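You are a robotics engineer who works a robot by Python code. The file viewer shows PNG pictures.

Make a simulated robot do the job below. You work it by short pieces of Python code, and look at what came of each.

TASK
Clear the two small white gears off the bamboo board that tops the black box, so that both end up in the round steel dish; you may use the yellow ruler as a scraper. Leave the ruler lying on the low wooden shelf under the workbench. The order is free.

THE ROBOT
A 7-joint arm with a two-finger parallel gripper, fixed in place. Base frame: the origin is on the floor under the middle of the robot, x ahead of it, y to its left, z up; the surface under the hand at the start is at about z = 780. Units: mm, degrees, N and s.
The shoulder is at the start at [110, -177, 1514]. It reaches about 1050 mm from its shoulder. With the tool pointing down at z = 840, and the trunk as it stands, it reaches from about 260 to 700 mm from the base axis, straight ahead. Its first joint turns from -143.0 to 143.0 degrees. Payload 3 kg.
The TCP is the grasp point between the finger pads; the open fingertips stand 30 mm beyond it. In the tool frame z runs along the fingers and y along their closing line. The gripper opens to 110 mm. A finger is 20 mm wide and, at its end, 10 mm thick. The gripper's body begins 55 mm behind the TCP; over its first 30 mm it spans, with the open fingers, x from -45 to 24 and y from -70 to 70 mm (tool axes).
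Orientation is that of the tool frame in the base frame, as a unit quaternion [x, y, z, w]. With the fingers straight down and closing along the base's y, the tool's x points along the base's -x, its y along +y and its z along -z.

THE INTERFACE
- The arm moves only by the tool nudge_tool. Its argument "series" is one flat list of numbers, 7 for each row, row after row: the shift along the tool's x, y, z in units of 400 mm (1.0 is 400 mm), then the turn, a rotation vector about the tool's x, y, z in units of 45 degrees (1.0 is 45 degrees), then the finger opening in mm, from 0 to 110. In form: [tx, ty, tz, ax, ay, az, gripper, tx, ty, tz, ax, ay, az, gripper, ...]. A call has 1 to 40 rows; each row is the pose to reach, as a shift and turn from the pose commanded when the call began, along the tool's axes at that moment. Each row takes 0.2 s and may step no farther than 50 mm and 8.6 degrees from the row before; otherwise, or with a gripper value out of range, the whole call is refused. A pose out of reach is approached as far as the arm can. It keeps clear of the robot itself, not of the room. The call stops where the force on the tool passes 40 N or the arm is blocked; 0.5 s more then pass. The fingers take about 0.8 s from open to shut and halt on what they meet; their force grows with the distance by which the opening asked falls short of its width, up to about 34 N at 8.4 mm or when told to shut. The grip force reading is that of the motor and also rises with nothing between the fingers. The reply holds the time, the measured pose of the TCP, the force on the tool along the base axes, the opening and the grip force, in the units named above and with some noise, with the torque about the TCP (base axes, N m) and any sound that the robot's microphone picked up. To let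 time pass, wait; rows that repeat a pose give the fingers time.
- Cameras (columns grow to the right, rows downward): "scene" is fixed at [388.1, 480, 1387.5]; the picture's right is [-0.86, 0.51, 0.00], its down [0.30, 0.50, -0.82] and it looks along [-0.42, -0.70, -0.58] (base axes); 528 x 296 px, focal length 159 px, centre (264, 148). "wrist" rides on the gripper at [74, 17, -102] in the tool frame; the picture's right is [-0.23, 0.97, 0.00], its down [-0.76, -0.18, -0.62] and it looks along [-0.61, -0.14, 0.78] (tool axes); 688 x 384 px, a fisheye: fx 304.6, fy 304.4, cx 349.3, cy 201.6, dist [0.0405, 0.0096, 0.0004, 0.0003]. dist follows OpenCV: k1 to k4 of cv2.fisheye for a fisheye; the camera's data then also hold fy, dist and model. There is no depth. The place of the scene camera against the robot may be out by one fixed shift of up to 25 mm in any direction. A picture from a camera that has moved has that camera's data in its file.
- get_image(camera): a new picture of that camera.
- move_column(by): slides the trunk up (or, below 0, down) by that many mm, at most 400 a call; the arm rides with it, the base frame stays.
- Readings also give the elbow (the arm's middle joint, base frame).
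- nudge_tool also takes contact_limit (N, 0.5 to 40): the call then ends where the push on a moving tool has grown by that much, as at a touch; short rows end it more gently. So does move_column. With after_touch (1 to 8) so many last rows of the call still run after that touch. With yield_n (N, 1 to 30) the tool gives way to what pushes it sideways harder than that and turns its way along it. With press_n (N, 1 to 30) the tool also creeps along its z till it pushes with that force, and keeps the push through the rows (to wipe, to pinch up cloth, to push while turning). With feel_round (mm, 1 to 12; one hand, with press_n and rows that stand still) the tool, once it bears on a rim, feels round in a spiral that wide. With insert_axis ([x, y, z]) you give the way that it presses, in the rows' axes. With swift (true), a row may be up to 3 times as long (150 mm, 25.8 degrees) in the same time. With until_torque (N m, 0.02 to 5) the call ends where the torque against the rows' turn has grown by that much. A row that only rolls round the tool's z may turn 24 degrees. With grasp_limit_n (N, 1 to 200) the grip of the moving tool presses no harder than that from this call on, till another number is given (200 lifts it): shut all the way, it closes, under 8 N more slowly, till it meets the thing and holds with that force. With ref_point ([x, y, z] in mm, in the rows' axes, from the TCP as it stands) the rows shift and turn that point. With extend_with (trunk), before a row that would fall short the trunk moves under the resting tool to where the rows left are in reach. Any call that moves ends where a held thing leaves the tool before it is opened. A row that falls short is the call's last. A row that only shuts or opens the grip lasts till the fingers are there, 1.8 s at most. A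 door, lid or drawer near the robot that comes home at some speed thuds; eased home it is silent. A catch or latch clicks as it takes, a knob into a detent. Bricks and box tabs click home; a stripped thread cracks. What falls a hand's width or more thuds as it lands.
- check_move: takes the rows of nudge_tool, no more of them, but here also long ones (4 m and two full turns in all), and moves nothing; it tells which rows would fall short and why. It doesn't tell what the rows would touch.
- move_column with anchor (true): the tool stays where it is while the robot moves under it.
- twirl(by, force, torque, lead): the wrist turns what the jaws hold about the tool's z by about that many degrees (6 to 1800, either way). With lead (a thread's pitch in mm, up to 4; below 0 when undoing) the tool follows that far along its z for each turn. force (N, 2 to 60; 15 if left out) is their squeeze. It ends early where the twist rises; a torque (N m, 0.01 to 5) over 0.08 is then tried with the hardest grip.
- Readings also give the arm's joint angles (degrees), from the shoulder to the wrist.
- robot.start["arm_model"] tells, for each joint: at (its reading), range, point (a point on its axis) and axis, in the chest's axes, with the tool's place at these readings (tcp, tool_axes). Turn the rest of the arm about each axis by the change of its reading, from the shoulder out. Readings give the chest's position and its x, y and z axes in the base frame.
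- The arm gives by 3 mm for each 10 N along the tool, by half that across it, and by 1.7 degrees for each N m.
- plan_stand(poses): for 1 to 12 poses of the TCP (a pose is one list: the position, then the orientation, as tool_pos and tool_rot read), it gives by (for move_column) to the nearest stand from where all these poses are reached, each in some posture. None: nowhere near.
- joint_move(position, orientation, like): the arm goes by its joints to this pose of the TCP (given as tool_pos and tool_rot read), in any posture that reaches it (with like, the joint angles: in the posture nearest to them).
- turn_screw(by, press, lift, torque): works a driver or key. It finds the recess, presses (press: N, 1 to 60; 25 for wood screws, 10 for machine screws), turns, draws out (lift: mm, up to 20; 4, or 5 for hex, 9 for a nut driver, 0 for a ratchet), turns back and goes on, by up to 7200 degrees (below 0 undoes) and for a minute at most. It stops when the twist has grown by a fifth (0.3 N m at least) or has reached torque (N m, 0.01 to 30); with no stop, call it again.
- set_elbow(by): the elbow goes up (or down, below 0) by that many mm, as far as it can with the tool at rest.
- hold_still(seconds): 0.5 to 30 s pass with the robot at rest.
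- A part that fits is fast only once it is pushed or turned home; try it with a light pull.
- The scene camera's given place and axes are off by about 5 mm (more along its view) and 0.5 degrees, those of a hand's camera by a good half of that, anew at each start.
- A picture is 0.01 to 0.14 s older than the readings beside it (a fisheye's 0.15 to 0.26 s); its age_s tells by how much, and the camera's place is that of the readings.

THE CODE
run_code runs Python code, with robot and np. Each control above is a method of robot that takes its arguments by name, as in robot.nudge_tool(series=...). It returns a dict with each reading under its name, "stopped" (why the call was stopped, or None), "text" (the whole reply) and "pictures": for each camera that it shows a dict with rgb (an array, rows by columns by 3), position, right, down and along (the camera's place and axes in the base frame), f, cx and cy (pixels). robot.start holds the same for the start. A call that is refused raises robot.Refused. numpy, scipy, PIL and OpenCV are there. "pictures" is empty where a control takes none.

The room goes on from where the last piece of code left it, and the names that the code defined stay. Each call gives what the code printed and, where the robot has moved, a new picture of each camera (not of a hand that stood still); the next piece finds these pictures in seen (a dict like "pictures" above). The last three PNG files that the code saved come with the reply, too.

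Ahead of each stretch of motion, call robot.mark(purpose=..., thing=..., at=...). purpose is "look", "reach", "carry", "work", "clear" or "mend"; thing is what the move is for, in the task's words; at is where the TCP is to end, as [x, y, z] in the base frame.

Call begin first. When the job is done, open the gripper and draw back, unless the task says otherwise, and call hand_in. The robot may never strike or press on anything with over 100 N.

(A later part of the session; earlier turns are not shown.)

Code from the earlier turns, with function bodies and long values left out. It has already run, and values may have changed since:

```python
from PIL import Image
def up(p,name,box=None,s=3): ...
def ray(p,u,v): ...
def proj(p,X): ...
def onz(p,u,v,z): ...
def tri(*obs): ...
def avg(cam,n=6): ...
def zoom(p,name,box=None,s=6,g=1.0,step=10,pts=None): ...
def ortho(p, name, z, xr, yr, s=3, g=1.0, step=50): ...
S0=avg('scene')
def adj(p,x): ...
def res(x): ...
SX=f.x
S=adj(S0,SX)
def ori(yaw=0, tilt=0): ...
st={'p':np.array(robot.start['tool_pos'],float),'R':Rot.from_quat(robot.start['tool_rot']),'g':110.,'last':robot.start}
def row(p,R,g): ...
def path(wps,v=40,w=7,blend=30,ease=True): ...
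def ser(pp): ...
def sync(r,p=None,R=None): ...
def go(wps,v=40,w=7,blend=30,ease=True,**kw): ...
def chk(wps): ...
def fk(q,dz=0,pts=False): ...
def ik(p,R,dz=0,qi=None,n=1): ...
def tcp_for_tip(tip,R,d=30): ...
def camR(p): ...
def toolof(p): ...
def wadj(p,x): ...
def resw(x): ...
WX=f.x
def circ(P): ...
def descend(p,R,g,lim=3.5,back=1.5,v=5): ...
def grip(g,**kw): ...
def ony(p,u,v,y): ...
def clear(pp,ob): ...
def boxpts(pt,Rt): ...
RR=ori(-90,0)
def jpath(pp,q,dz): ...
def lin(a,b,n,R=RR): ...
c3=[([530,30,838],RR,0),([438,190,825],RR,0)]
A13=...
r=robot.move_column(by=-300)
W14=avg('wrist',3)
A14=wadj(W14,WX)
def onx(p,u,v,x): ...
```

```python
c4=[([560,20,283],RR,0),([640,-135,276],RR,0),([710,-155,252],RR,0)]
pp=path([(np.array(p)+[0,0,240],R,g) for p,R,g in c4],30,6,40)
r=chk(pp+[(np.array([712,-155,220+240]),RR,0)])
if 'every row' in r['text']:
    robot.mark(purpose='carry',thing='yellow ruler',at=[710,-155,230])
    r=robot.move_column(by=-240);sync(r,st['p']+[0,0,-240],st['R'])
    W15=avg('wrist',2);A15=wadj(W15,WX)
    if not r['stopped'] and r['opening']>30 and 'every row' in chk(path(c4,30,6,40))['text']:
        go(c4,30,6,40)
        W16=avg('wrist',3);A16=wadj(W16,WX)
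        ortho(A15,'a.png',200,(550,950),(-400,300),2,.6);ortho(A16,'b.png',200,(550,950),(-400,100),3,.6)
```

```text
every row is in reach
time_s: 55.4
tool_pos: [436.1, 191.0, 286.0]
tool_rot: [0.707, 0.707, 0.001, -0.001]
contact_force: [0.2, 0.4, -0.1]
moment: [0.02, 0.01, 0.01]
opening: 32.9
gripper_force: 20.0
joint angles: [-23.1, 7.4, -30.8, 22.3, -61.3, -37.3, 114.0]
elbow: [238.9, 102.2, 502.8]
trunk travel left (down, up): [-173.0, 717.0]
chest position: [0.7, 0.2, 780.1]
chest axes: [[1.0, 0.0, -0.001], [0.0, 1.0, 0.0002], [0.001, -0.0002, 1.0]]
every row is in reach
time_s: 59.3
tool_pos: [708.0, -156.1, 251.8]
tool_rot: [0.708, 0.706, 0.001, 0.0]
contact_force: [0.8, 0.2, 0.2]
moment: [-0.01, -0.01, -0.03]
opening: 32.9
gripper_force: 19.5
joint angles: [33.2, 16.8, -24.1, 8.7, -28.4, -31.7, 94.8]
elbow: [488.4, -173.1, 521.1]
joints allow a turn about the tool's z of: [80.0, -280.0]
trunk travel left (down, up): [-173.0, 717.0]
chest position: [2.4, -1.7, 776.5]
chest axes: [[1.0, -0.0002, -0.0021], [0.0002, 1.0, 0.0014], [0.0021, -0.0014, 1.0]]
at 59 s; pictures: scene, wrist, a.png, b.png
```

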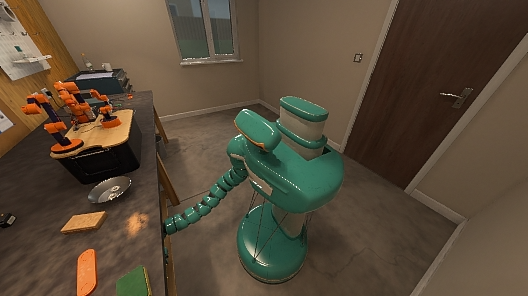

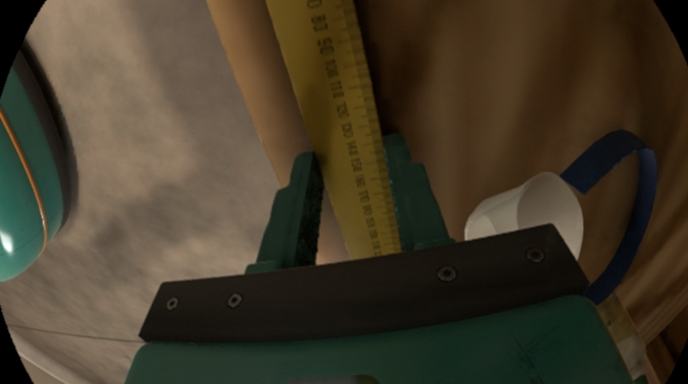

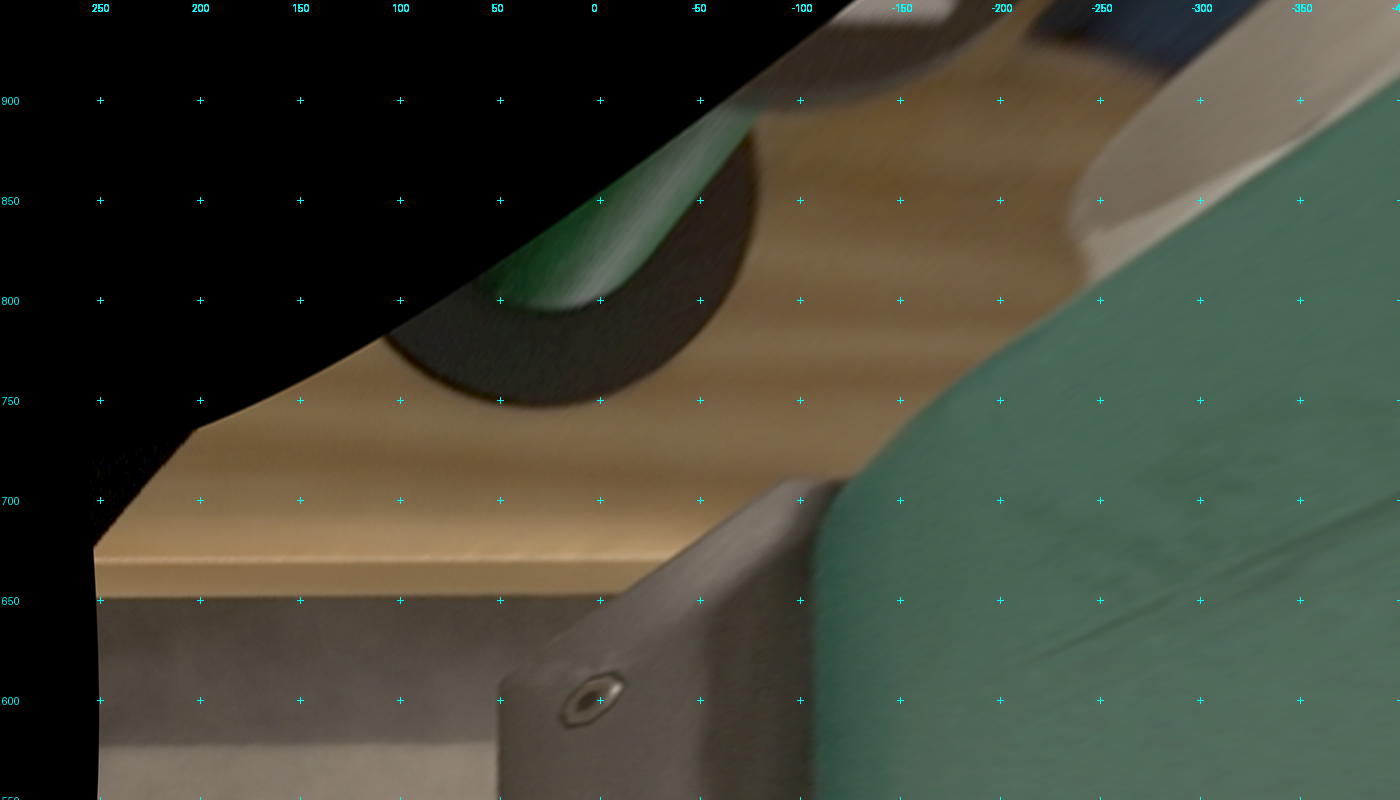

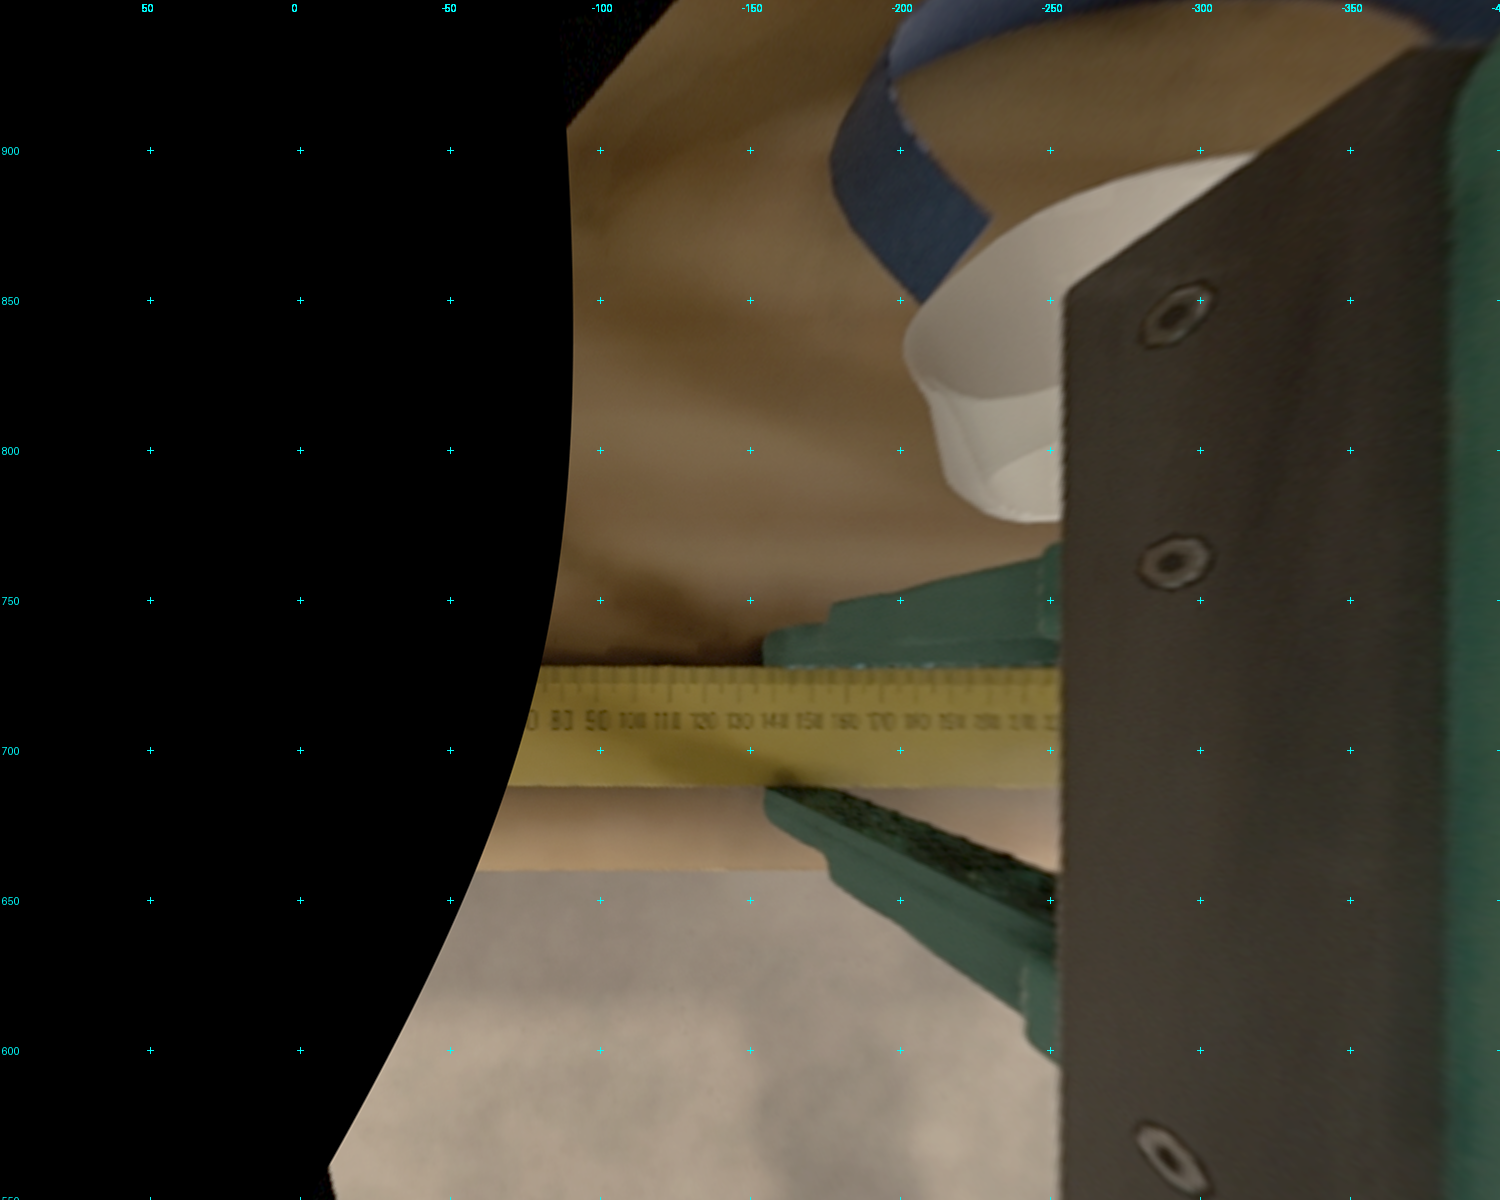

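```python
r=descend([711,-155,222],RR,0,lim=3,back=0.5)
st['R']=RR
if 225<st['p'][2]<242:
    robot.mark(purpose='clear',thing='yellow ruler',at=[590,-140,290])
    grip(56)
    W17=avg('wrist',2);ortho(wadj(W17,WX),'a.png',st['p'][2]-28,(600,850),(-300,-50),4,.6)
```

```text
time_s: 61.1
tool_pos: [708.3, -155.9, 238.1]
tool_rot: [0.708, 0.706, 0.001, 0.0]
contact_force: [-0.6, -0.4, 1.1]
moment: [-0.11, 0.0, 0.06]
opening: 32.9
gripper_force: 19.9
joint angles: [32.9, 17.3, -23.2, 7.5, -26.6, -30.4, 96.1]
elbow: [493.5, -175.3, 518.7]
joints allow a turn about the tool's z of: [80.0, -270.0]
a touch in row 5; it went on from row 8
trunk travel left (down, up): [-172.0, 718.0]
chest position: [1.0, -1.0, 780.2]
chest axes: [[1.0, 0.0, -0.002], [0.0, 1.0, 0.0014], [0.002, -0.0014, 1.0]]
time_s: 61.9
tool_pos: [708.6, -156.1, 238.1]
tool_rot: [0.708, 0.706, 0.001, -0.001]
contact_force: [1.0, -0.3, 0.5]
mean force: [-0.16, 0.14, 0.11]
moment: [-0.03, 0.02, -0.02]
opening: 55.6
gripper_force: 0.0
joint angles: [32.8, 17.4, -23.1, 7.4, -26.3, -30.4, 96.2]
elbow: [496.0, -175.3, 518.1]
joints allow a turn about the tool's z of: [80.0, -270.0]
trunk travel left (down, up): [-172.0, 718.0]
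chest position: [1.0, -1.0, 780.2]
chest axes: [[1.0, 0.0, -0.0021], [0.0, 1.0, 0.0014], [0.0021, -0.0014, 1.0]]
at 62 s; pictures: scene, wrist, a.png
```

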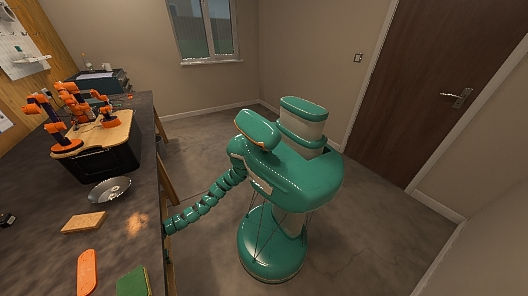

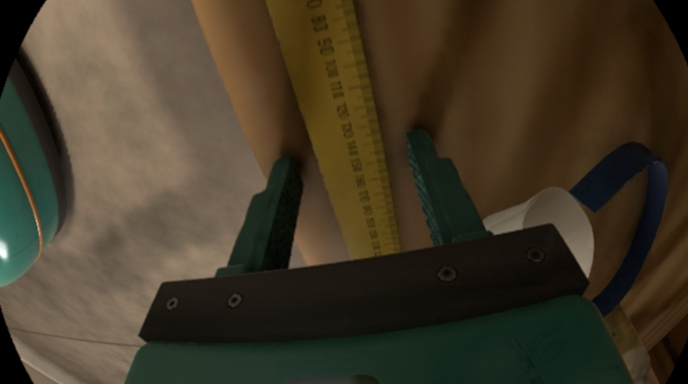

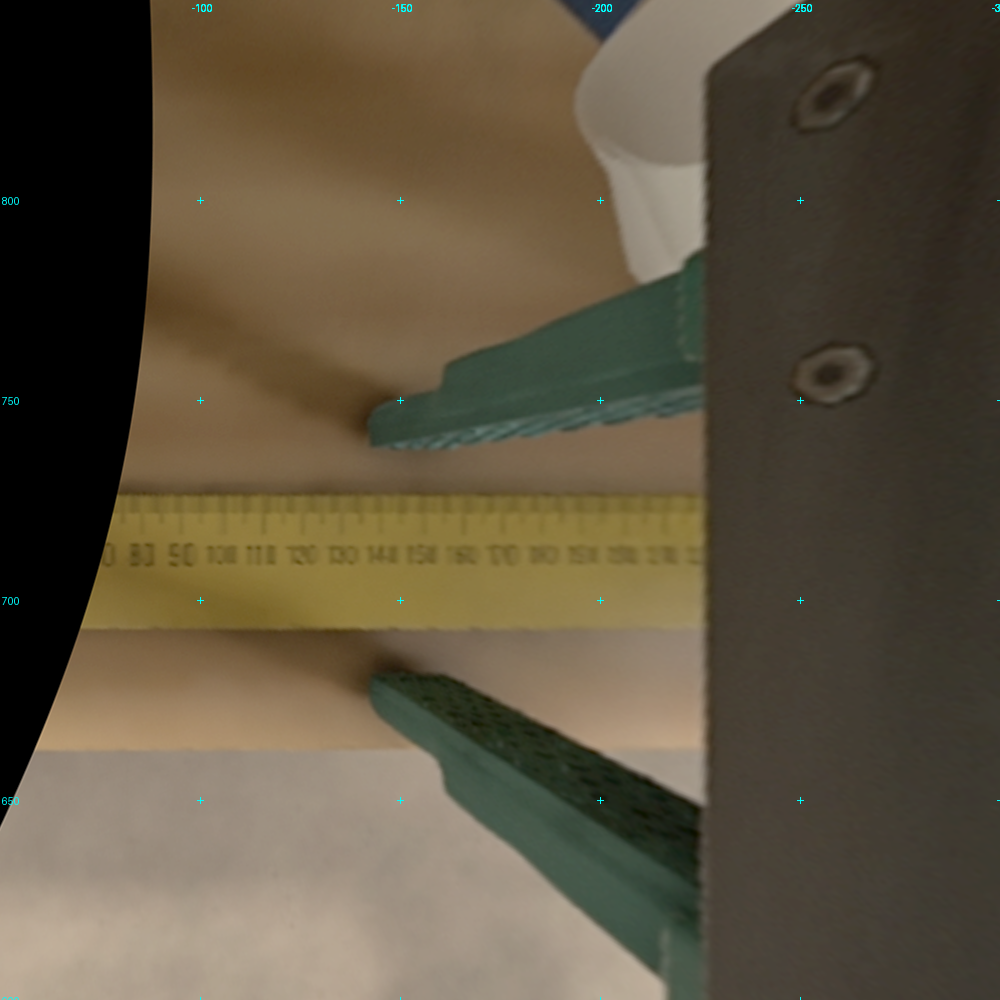

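```python
c5=[([708,-156,285],RR,58),([650,-110,298],RR,90),([570,-20,298],RR,110)]
if 'every row' in chk(path(c5,30,6,15))['text']:
    robot.mark(purpose='clear',thing='yellow ruler',at=[570,-20,298])
    go(c5,30,6,15)
    W18=avg('wrist',2);zoom(W18,'a.png',None,2,.6,40)
    SF=avg('scene');Image.fromarray(np.hstack([S0['rgb'][70:296,0:180],SF['rgb'][70:296,0:180]])).resize((1620,1017),Image.BICUBIC).save('b.png')
```

```text
every row is in reach
time_s: 64.8
tool_pos: [569.6, -19.6, 298.8]
tool_rot: [0.709, 0.705, -0.001, -0.001]
contact_force: [0.6, -0.2, 1.0]
moment: [0.0, 0.0, 0.02]
opening: 108.1
gripper_force: 0.0
joint angles: [4.2, 7.5, -31.4, 23.4, -64.0, -38.0, 82.4]
elbow: [354.3, 9.9, 512.6]
joints allow a turn about the tool's z of: [90.0, -250.0]
trunk travel left (down, up): [-172.0, 718.0]
chest position: [0.6, -1.1, 780.0]
chest axes: [[1.0, -0.0003, -0.0015], [0.0003, 1.0, 0.0008], [0.0015, -0.0008, 1.0]]
at 65 s; pictures: scene, wrist, a.png, b.png
```

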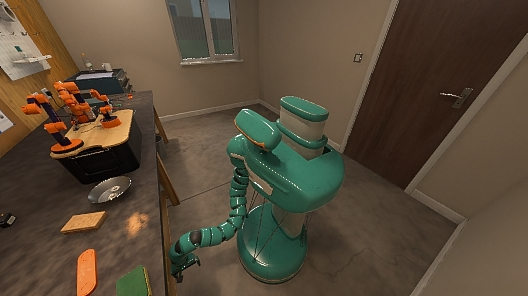

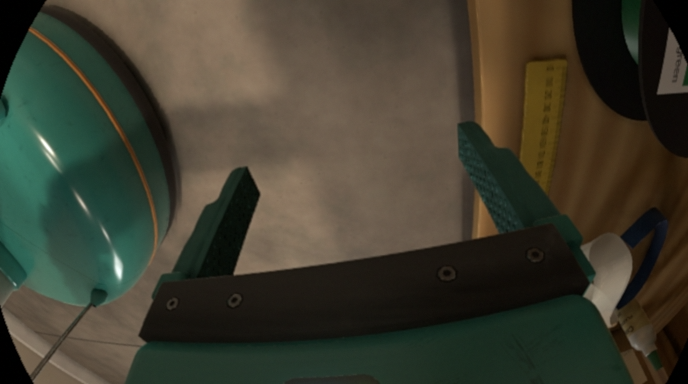

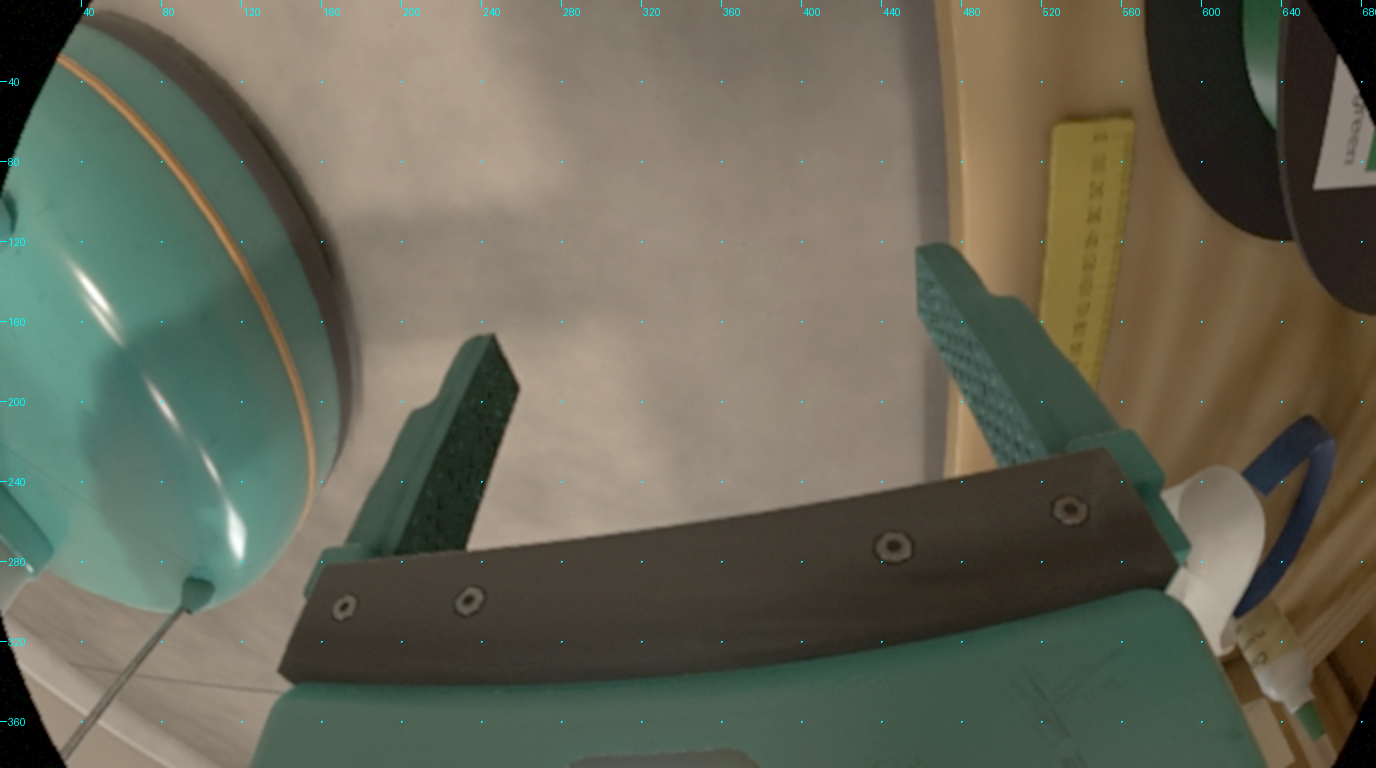

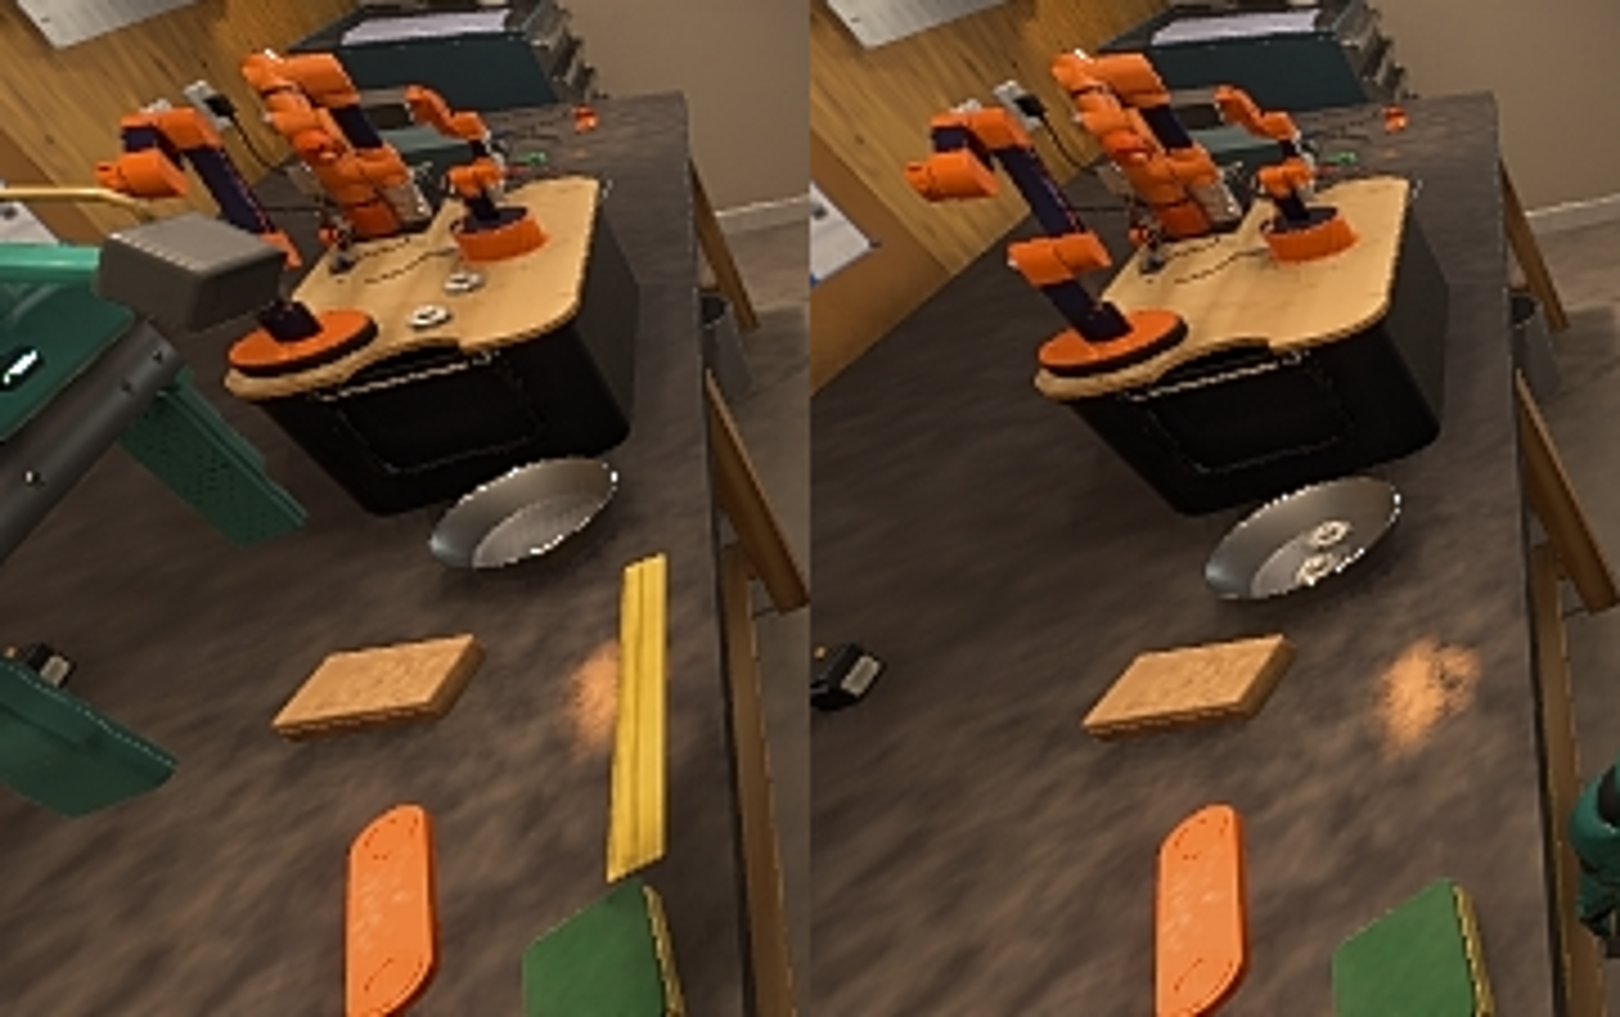

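Request:
hand_in()

```text
Handed in.
```

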